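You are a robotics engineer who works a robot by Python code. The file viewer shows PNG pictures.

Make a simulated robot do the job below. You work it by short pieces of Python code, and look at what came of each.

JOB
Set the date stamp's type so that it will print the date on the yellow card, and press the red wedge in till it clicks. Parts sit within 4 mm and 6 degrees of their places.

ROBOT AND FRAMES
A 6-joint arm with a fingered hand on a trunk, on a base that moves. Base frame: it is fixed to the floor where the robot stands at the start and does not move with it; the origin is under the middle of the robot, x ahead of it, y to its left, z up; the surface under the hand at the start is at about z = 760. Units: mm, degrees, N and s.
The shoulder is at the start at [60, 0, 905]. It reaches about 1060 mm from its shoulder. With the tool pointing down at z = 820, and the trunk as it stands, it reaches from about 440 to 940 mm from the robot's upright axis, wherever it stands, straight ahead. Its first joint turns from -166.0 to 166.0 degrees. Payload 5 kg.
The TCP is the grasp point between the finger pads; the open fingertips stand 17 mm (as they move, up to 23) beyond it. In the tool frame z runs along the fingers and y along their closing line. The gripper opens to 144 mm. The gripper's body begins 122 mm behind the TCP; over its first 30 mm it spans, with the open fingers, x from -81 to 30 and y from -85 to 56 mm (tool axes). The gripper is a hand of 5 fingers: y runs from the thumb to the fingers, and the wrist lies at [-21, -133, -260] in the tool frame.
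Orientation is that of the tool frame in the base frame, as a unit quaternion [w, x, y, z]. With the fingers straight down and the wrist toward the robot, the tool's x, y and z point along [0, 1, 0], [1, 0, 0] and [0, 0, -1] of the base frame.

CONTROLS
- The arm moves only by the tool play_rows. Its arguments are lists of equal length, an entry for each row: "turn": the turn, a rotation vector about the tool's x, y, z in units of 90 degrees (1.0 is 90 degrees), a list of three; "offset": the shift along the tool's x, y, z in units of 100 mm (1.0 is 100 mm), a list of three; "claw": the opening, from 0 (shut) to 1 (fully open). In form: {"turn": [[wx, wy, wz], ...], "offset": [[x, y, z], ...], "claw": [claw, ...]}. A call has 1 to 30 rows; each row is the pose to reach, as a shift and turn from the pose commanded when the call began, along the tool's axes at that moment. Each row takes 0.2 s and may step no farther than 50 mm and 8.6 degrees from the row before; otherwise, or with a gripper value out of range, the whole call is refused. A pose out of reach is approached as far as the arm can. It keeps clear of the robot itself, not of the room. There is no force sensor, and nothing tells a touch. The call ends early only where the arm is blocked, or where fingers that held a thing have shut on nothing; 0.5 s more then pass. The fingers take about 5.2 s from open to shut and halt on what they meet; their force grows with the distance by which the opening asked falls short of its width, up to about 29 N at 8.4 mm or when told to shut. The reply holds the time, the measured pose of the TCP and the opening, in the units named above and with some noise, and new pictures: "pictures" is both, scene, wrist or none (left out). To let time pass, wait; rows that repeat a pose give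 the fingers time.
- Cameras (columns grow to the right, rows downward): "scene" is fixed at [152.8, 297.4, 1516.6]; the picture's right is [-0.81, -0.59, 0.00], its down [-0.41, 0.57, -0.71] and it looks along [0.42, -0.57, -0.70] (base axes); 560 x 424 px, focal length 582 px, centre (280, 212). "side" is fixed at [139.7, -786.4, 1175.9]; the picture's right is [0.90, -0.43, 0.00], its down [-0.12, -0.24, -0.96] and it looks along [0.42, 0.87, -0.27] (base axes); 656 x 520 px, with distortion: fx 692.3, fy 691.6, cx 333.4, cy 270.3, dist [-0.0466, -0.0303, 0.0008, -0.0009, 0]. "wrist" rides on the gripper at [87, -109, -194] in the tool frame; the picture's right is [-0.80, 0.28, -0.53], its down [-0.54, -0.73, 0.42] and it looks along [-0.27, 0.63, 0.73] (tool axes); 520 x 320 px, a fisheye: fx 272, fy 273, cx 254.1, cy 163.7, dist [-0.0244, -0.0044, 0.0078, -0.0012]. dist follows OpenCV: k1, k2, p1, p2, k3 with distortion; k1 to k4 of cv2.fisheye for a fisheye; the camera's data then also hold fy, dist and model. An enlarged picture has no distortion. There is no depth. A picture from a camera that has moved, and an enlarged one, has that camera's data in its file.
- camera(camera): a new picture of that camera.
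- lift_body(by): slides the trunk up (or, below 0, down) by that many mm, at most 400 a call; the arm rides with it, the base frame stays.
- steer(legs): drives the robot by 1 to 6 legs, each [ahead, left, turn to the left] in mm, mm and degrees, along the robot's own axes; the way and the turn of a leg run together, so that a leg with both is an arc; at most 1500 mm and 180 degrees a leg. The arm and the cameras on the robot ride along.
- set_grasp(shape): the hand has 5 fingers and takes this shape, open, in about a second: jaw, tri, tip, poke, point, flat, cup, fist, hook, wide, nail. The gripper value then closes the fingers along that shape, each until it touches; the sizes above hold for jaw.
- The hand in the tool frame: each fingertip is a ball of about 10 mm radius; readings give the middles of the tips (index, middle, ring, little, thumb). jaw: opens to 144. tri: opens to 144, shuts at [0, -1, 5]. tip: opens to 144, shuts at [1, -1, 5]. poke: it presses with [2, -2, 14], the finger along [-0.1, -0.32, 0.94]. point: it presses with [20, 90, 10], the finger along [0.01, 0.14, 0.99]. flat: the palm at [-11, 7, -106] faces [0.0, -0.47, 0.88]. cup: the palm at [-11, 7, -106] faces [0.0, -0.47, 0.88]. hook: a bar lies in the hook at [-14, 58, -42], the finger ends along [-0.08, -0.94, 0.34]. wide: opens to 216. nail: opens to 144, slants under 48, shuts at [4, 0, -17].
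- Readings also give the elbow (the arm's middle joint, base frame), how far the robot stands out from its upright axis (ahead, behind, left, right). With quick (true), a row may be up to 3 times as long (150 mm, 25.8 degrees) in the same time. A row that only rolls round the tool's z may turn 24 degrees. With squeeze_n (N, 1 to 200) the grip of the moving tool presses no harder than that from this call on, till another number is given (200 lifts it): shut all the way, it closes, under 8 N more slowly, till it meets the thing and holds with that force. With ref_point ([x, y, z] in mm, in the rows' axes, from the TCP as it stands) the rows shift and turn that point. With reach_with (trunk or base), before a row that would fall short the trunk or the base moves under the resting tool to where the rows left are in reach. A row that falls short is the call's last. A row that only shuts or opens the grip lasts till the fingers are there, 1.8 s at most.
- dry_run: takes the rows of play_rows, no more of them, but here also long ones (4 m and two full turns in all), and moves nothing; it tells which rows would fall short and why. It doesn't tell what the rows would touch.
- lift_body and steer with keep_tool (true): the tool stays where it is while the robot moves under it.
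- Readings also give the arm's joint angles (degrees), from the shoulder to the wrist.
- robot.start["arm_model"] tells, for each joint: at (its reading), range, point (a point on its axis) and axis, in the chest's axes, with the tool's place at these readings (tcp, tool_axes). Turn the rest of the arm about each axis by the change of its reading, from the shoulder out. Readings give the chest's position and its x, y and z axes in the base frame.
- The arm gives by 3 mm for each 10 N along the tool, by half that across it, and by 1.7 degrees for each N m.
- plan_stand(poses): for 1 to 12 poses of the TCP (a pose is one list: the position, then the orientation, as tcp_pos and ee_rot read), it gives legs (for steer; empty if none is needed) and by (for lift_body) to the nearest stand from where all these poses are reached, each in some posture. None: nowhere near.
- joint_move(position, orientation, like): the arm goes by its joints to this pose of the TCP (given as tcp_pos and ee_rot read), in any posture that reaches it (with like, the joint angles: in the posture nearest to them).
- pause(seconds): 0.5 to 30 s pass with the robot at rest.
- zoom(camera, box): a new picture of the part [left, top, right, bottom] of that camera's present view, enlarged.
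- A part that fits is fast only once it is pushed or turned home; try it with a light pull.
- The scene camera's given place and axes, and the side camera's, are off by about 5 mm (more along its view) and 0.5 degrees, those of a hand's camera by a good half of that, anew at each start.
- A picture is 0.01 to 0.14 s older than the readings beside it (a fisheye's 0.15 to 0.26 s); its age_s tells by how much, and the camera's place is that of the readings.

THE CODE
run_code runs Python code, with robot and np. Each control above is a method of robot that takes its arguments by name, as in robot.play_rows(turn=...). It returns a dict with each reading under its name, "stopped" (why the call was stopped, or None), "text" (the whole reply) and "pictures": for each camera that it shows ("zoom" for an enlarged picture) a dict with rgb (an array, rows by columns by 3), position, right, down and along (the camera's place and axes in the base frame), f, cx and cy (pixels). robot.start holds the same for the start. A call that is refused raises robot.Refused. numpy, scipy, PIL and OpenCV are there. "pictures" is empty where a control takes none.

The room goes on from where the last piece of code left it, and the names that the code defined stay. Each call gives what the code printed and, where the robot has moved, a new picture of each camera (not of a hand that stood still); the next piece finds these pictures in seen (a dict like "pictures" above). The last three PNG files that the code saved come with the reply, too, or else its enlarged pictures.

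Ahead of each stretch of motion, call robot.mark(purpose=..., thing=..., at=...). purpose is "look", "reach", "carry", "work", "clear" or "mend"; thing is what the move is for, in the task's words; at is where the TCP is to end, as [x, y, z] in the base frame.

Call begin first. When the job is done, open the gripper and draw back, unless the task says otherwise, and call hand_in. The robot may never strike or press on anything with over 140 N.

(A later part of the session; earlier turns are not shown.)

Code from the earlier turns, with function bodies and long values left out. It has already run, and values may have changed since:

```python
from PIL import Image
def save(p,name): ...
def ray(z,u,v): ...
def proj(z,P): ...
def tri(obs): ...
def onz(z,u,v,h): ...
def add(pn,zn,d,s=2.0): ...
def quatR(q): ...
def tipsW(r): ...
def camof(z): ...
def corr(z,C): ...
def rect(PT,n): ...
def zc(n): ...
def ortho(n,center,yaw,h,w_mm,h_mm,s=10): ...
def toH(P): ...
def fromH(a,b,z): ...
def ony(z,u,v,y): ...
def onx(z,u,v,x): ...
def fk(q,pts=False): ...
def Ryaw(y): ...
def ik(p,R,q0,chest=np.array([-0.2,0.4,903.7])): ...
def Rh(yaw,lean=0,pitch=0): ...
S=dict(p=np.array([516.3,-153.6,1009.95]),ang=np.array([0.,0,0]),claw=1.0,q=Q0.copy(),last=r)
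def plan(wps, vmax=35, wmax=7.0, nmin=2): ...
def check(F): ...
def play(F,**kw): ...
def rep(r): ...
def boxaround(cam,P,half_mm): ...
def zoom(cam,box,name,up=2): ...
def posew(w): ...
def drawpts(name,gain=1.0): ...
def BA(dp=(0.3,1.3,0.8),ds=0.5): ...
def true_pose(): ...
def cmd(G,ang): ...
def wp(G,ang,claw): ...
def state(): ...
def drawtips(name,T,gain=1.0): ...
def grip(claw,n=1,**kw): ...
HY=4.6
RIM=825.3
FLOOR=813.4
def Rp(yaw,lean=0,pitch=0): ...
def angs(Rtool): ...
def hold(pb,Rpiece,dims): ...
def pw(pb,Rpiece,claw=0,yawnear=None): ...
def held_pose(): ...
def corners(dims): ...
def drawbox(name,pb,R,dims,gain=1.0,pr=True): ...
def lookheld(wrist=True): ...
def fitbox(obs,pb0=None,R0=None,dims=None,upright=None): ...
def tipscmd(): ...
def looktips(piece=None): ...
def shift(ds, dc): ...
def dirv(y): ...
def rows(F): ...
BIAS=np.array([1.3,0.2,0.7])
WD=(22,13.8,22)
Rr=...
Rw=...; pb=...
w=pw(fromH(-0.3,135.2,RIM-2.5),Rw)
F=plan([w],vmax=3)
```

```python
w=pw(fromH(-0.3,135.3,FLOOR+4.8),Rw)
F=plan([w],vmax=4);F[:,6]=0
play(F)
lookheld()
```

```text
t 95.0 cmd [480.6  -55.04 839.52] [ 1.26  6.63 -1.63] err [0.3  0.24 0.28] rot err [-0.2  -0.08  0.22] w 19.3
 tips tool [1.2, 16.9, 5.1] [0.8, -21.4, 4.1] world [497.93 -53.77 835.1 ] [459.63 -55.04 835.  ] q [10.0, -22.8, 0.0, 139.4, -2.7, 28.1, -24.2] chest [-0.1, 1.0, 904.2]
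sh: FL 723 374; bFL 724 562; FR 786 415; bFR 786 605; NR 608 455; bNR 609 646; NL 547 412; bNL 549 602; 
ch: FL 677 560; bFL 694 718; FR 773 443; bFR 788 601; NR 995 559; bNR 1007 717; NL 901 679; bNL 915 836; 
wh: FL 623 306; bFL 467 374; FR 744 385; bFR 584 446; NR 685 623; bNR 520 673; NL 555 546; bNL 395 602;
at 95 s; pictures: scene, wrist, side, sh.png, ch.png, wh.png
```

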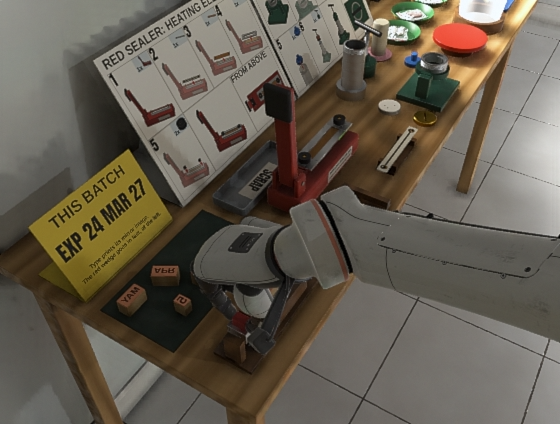

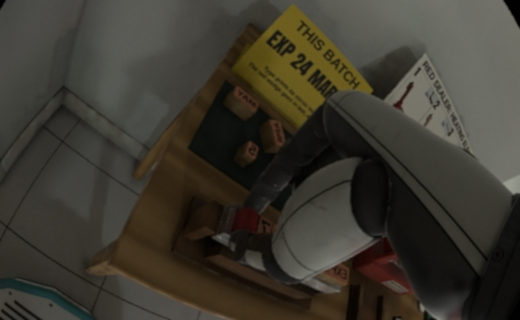

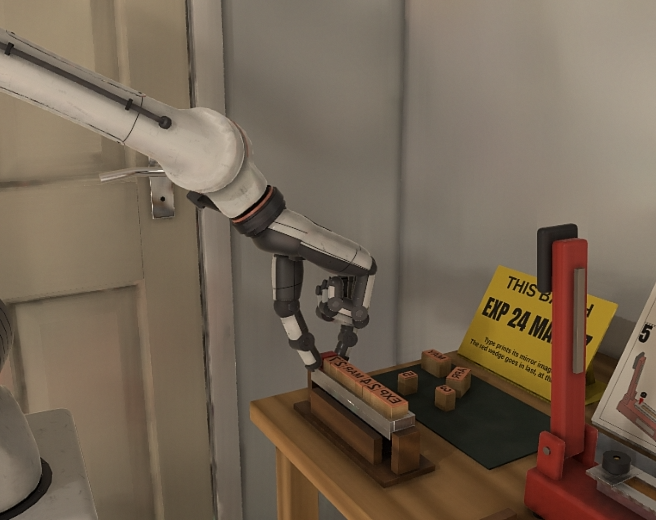

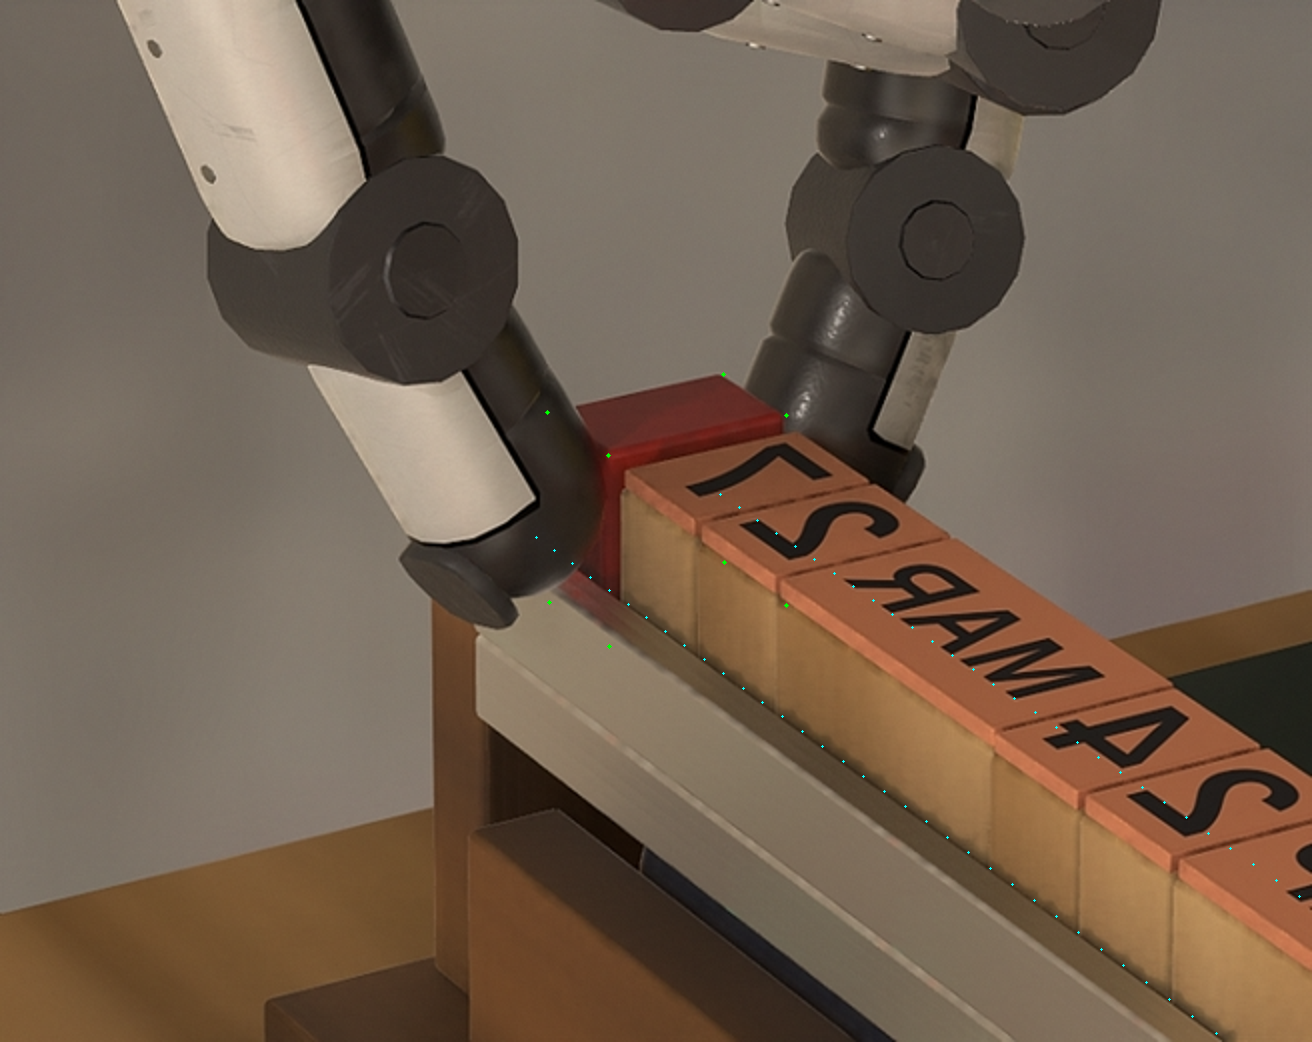

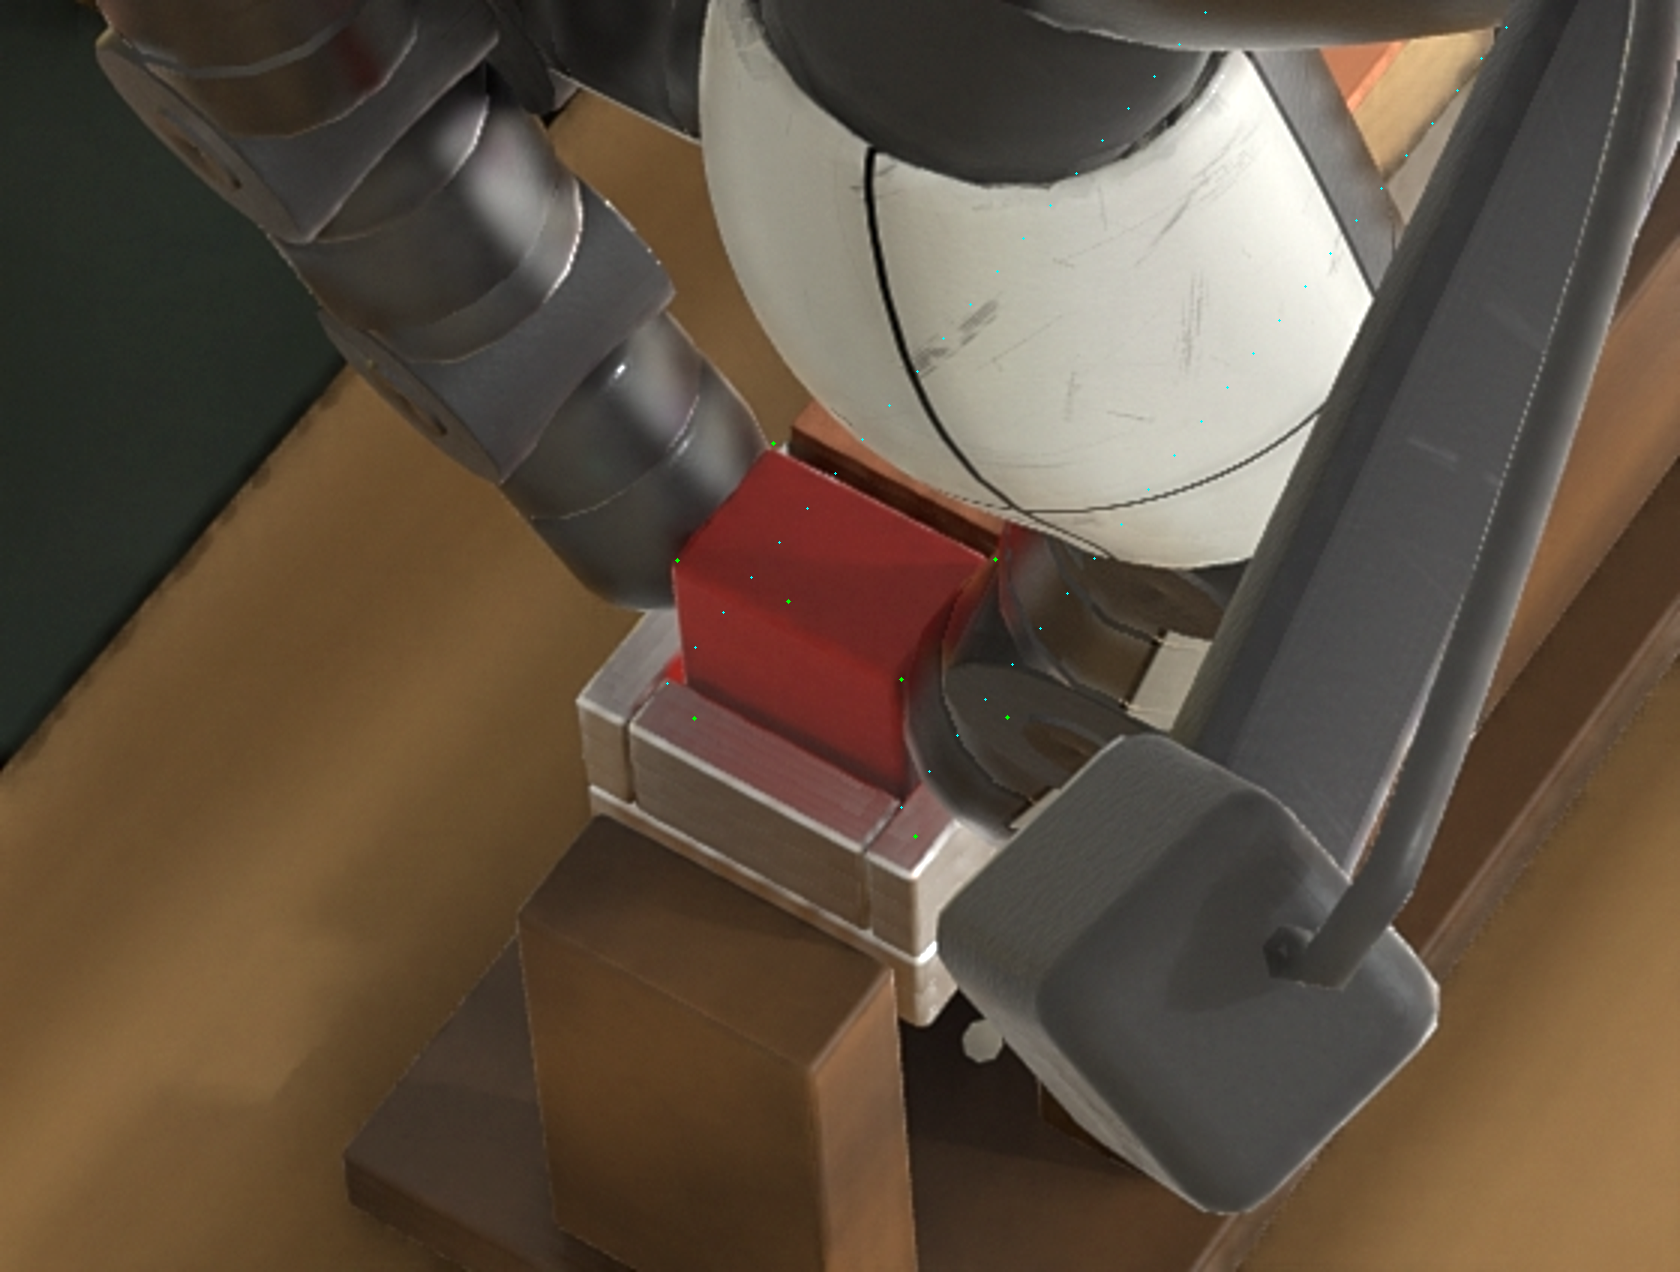

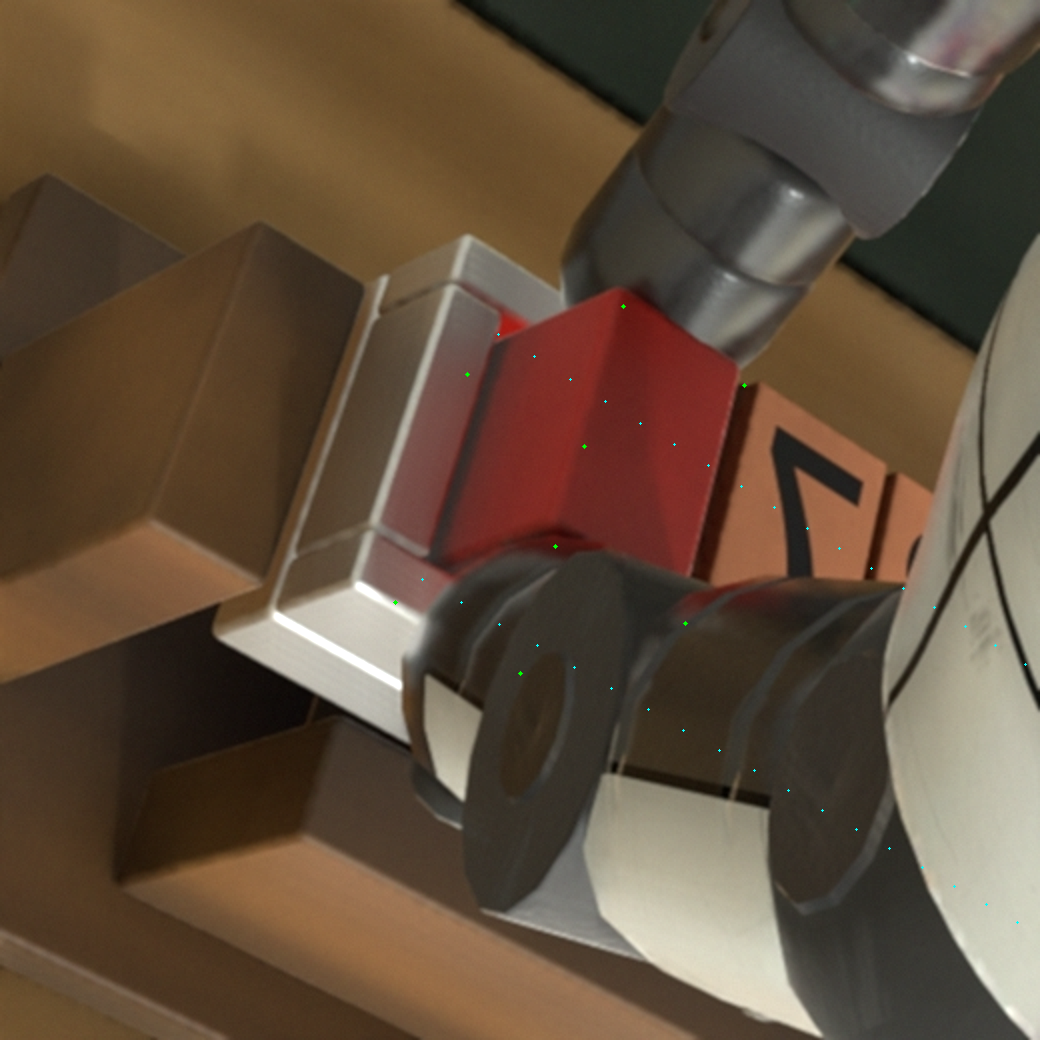

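```python
robot.mark(purpose='clear',thing='red wedge',at=[float(x) for x in S['p']+[0,0,45]])
grip(0.22)
hold(fromH(-0.3,135.3,FLOOR),Rp(HY),WD)
lookheld()
```

```text
t 96.5 cmd [480.6  -55.04 839.52] [ 1.26  6.63 -1.63] err [0.4  0.24 0.18] rot err [-0.04 -0.07  0.22] w 32.2
 tips tool [-0.5, 26.2, 5.7] [-0.1, -27.1, 4.6] world [507.38 -55.28 834.88] [454.07 -56.13 834.34] q [9.9, -22.8, 0.0, 139.4, -2.7, 28.1, -24.2] chest [0.0, 1.0, 904.1]
sh: FL 723 379; bFL 723 566; FR 786 422; bFR 785 611; NR 609 462; bNR 610 653; NL 548 419; bNL 549 608; 
ch: FL 682 560; bFL 698 717; FR 776 443; bFR 790 601; NR 999 558; bNR 1009 716; NL 906 677; bNL 918 834; 
wh: FL 590 324; bFL 437 388; FR 709 400; bFR 552 459; NR 649 637; bNR 488 684; NL 521 562; bNL 364 615;
at 96 s; pictures: scene, wrist, side, sh.png, ch.png, wh.png
```

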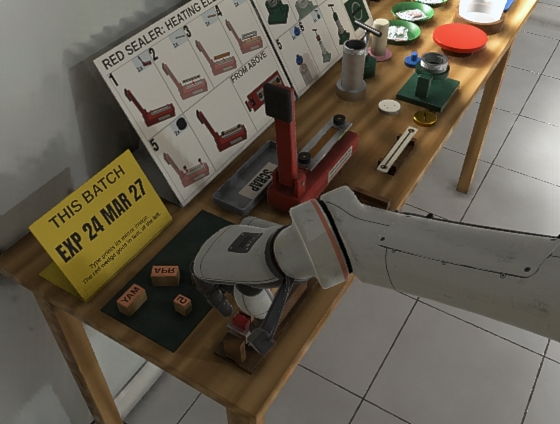

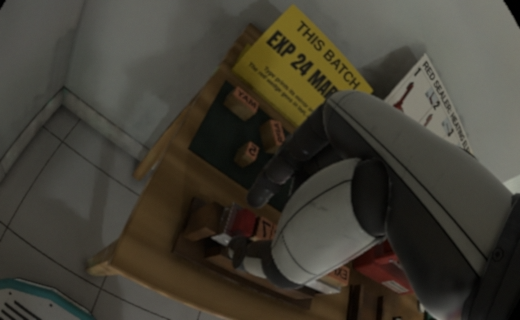

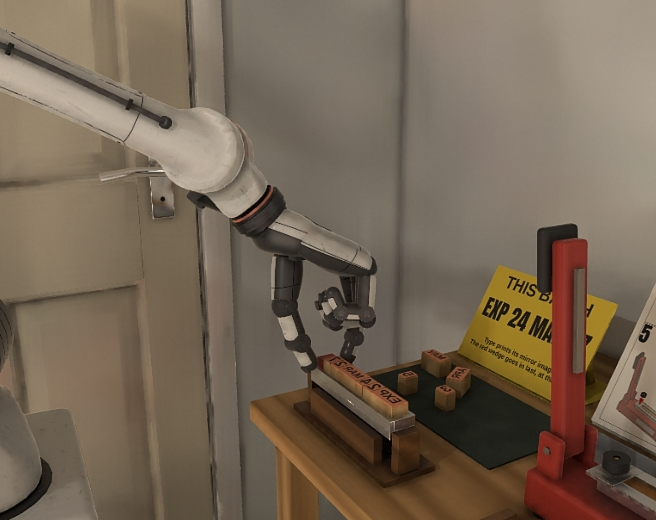

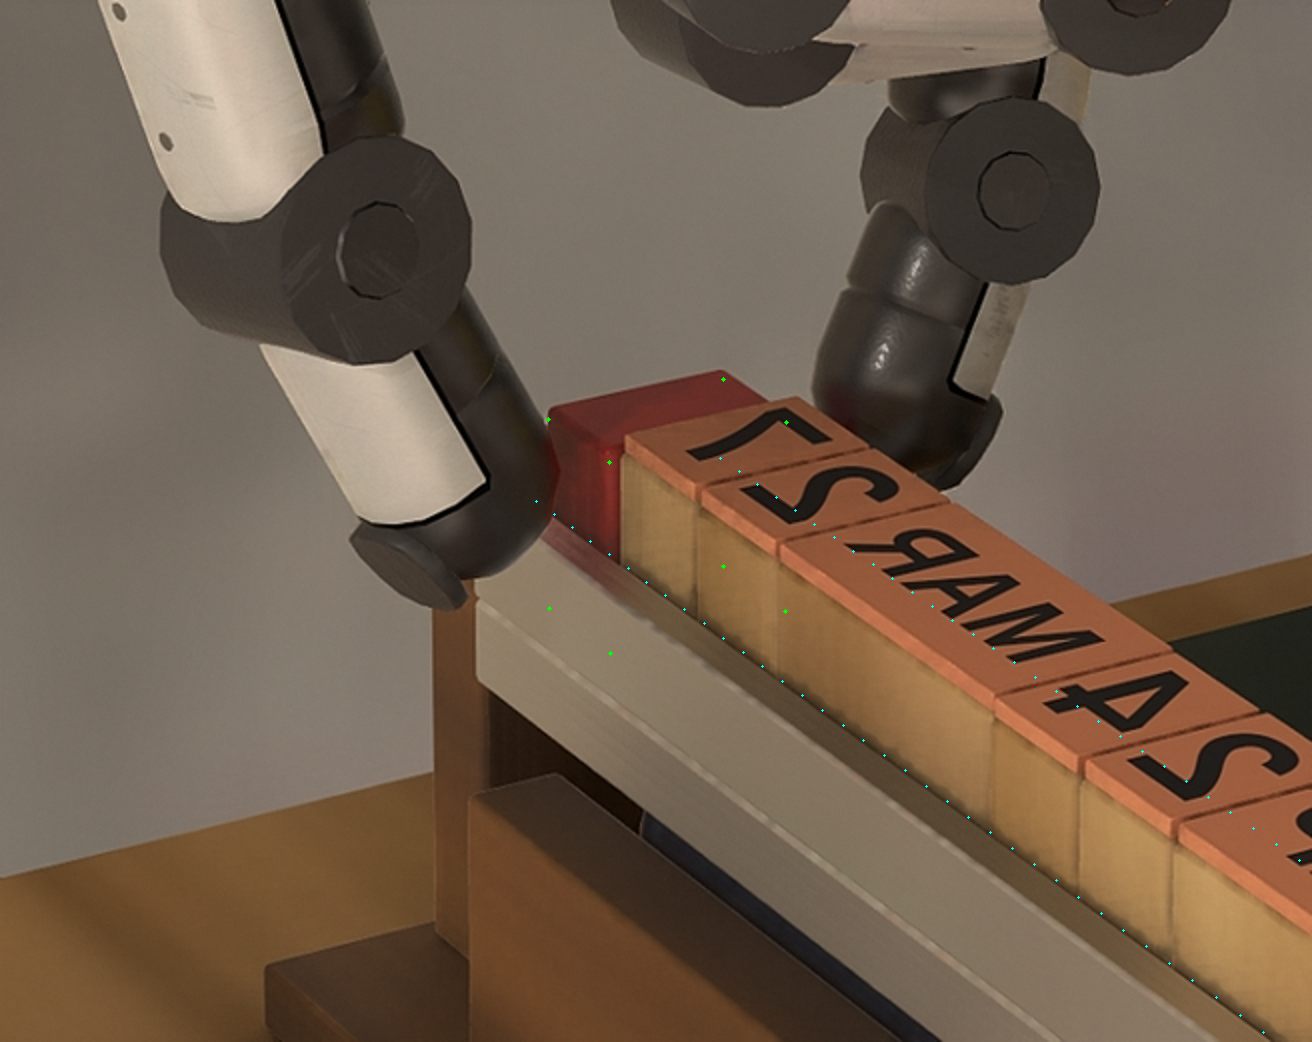

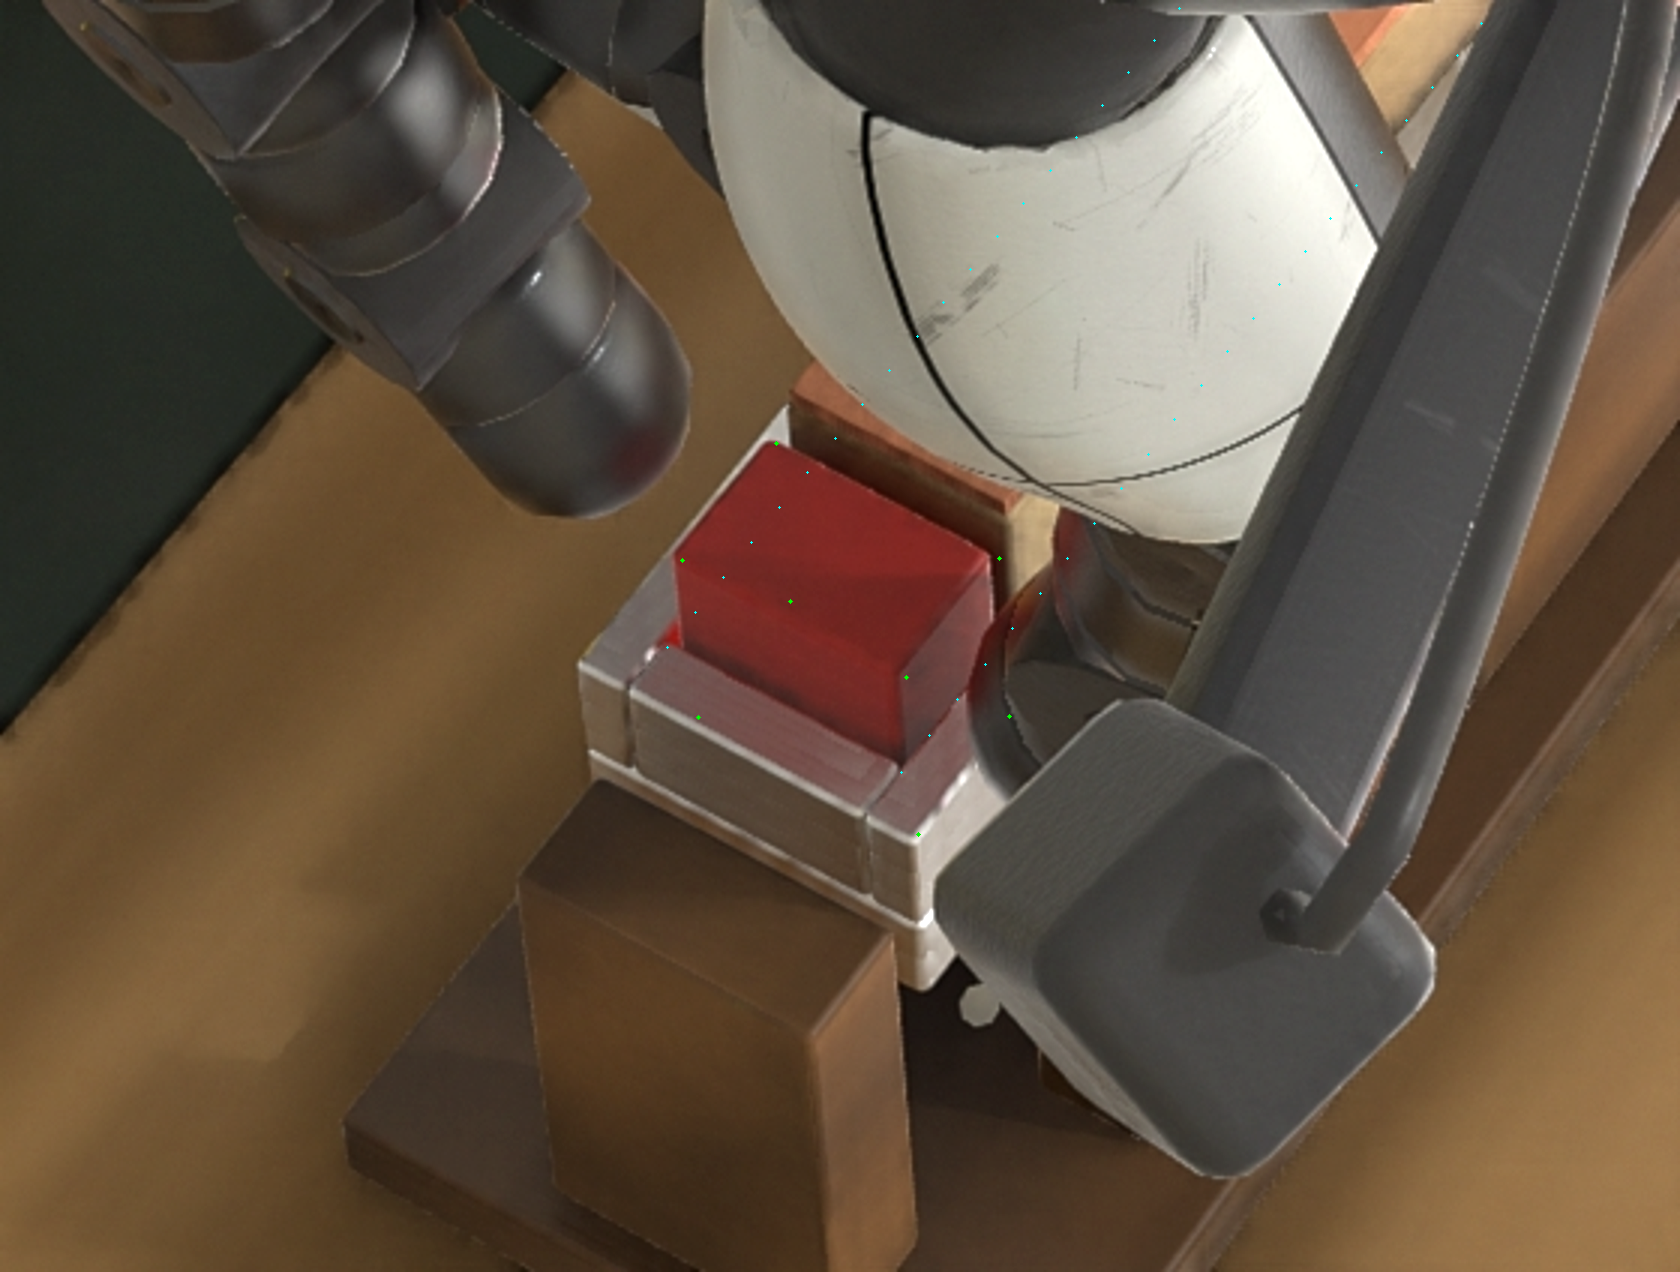

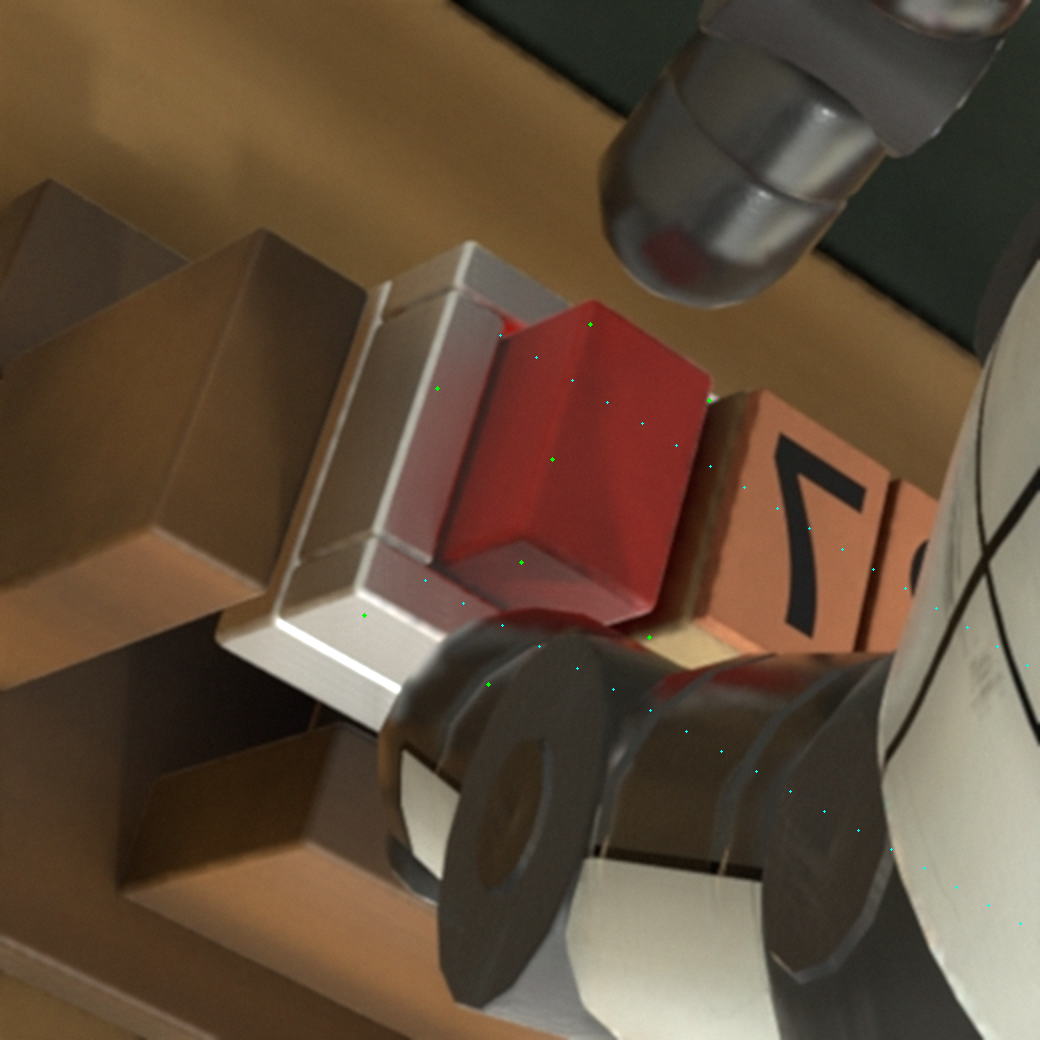

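```python
pb,Rw2=fitbox(dict(sh={'FL':(723,369),'NL':(548,408),'NR':(609,450)},ch={'FL':(675,552),'FR':(770,438),'NR':(992,553),'NL':(900,668)}))
BS=boxaround('side',fromH(0,135,830),30);BC=boxaround('scene',fromH(0,135,830),30)
zoom('side',BS,'s_before');zoom('scene',BC,'c_before',3)
z=zoom('side',[270,340,470,500],'sup')
Image.fromarray((255*(z['rgb']/255.)**0.55).astype('uint8')).save('sup.png')
print(S['last']['fingertips'],tipscmd(),[toH(t) for t in tipscmd()],BIAS)
```

```text
rms 0.41 max 1.2 pb [480.74 -54.02 814.55] slot [ -0.13 135.84 814.55] rot about a,b,z [ 0.26  0.28 -0.02] wrist off [0. 0. 0.]
 bottom corners [array([ 10.9, 142.7, 814.5]), array([ 10.9, 128.9, 814.5]), array([-11.1, 128.9, 814.6]), array([-11.1, 142.7, 814.6])]
[[-0.5, 26.2, 5.7], [-12.4, -4.9, -68.2], [-34.9, -10.6, -81.1], [-51.9, -12.2, -87.8], [-0.1, -27.1, 4.6]] [[508.27 -55.41 835.36]
 [454.96 -56.06 834.89]] [array([ 27.19, 132.25, 835.36]), array([-25.99, 135.87, 834.89])] [1.3 0.2 0.7]
at 96 s; pictures: s_before.png, c_before.png, sup.png
```

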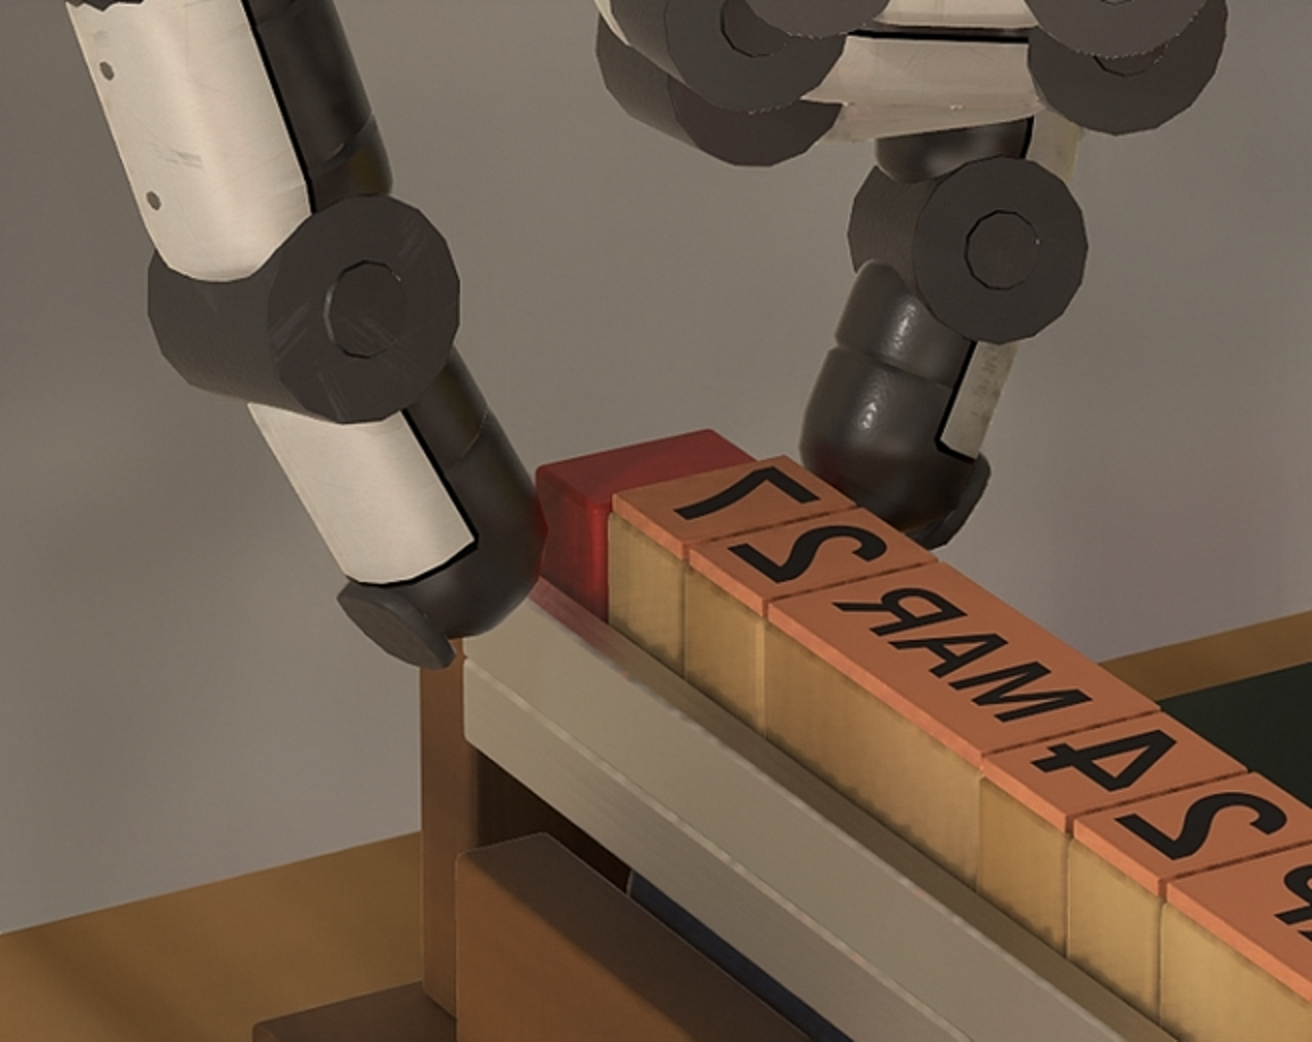

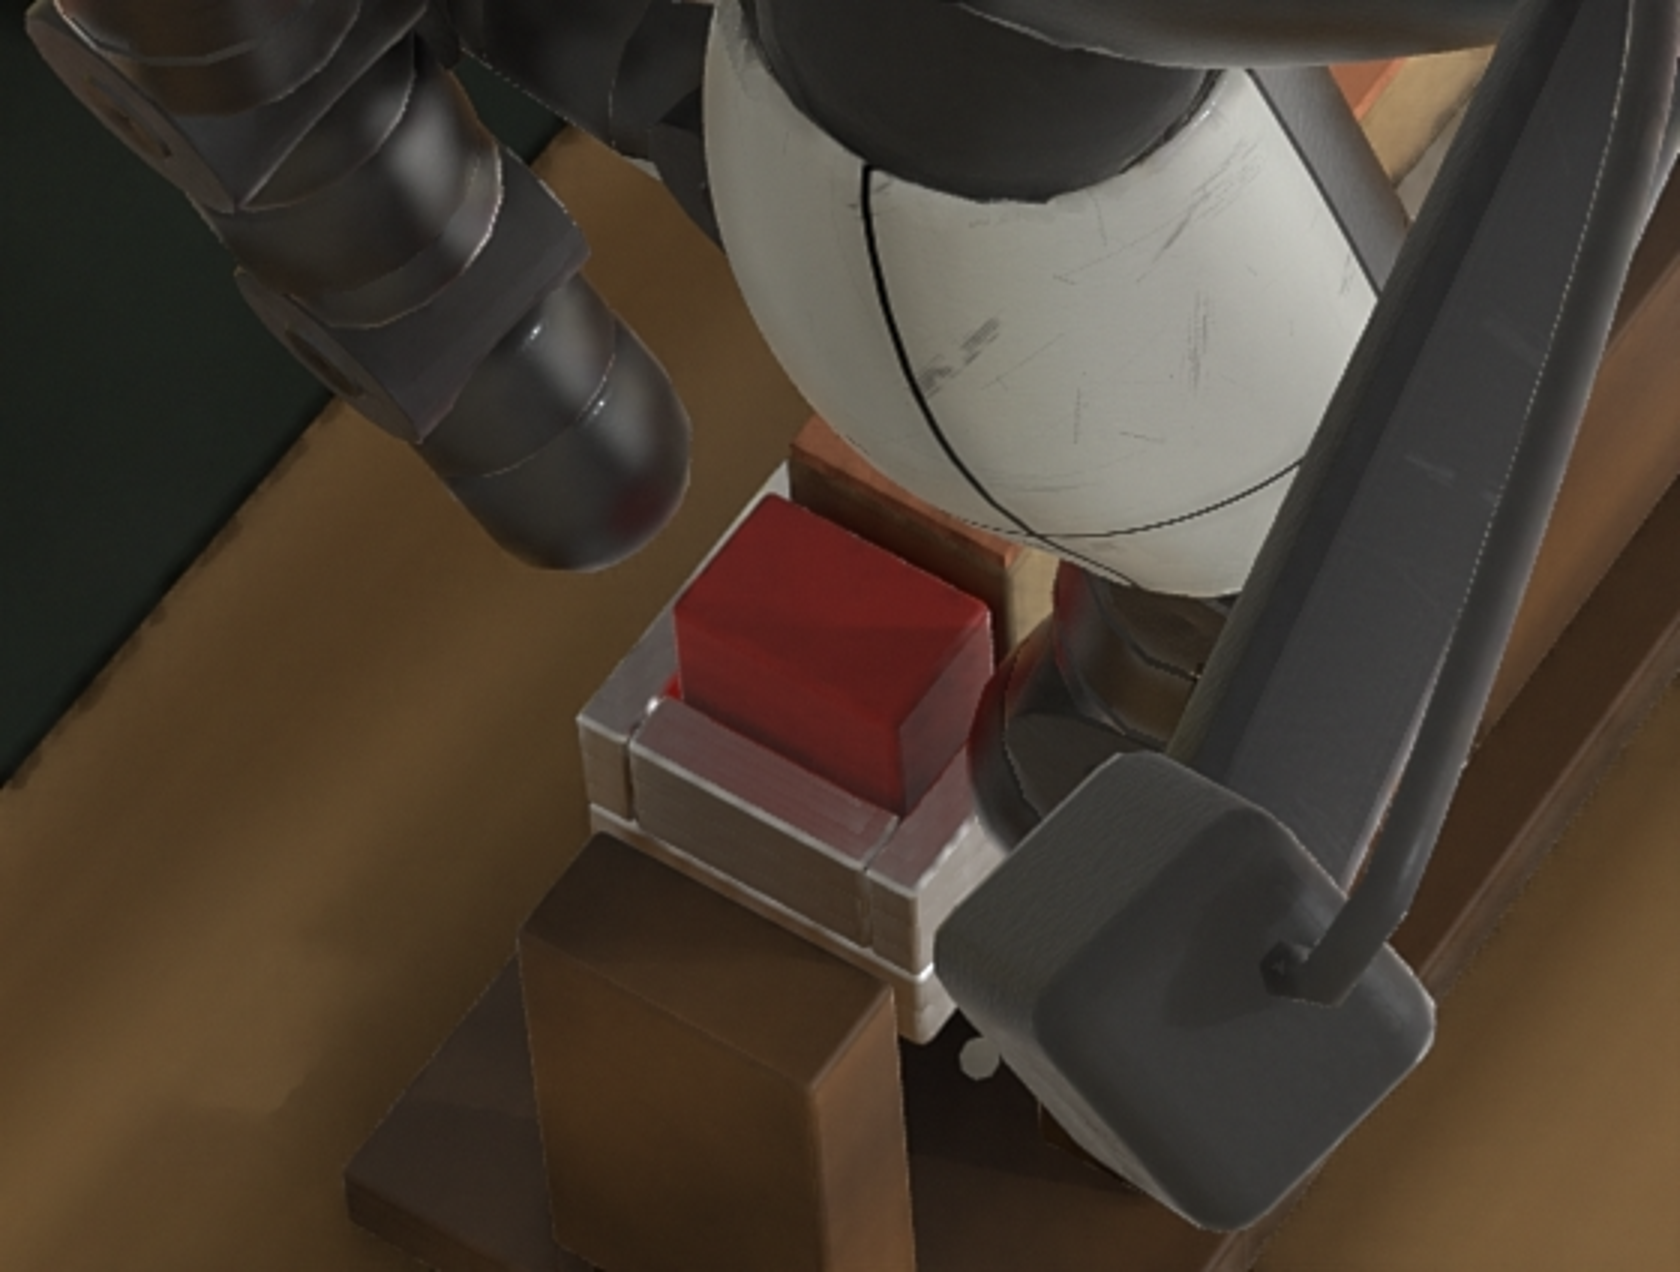

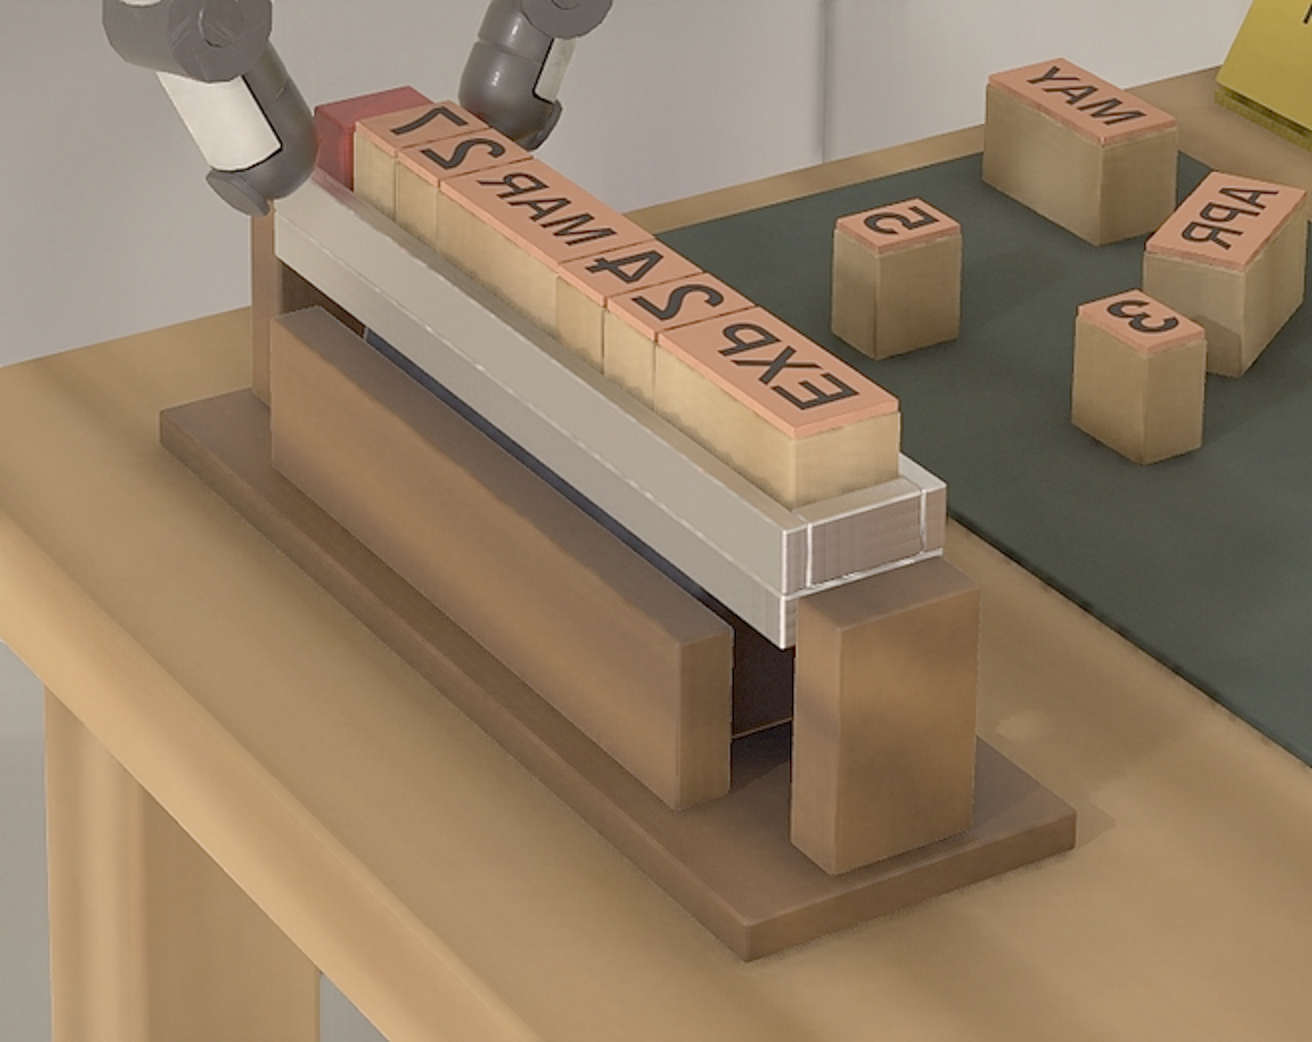

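```python
IDX=np.array([-0.5,26.2,5.7])
B2=np.array([0.9,0.2,0.6])
def wi(a,b,z,ang=None,claw=0.22):
    ang=S['ang'] if ang is None else ang
    return (fromH(a,b,z)-Rh(*ang)@IDX-B2,np.array(ang),claw)
PINCH=(S['p'].copy(),S['ang'].copy())
W=[wi(26.8,133.0,845),wi(17,135.5,852.5),wi(0,136.6,852.5),wi(-2,136.6,849.5)]
robot.mark(purpose='reach',thing='red wedge',at=[float(x) for x in W[-1][0]])
F=plan(W,vmax=10);F[:,6]=0.22
print(np.array([toH(f[:3]+Rh(*f[3:6])@IDX+B2) for f in F]))
play(F,squeeze_n=200)
T=tipscmd()
zoom('side',BS,'s1');drawtips('s1',T);zoom('scene',BC,'c1',3);drawtips('c1',T,1.4);zoom('wrist',[195,165,285,255],'w1');drawtips('w1',T,1.5)
```

```text
[[ 26.8  132.37 837.46]
 [ 26.8  132.89 844.03]
 [ 22.12 134.59 850.73]
 [ 13.77 135.74 852.5 ]
 [  5.   136.33 852.5 ]
 [ -1.17 136.62 851.53]
 [ -2.   136.6  849.5 ]]
t 98.0 cmd [451.55 -53.04 853.76] [ 1.26  6.63 -1.63] err [6.55 0.44 4.44] rot err [-0.12 -0.16  0.22] w 31.3
 tips tool [-0.5, 26.2, 5.7] [0.1, -27.0, 4.5] world [484.48 -53.08 853.41] [431.27 -53.73 852.88] q [10.3, -28.2, 0.0, 140.7, -4.1, 32.9, -25.4] chest [-0.2, 1.0, 904.1]
at 98 s; pictures: scene, wrist, side, s1.png, c1.png, w1.png
```

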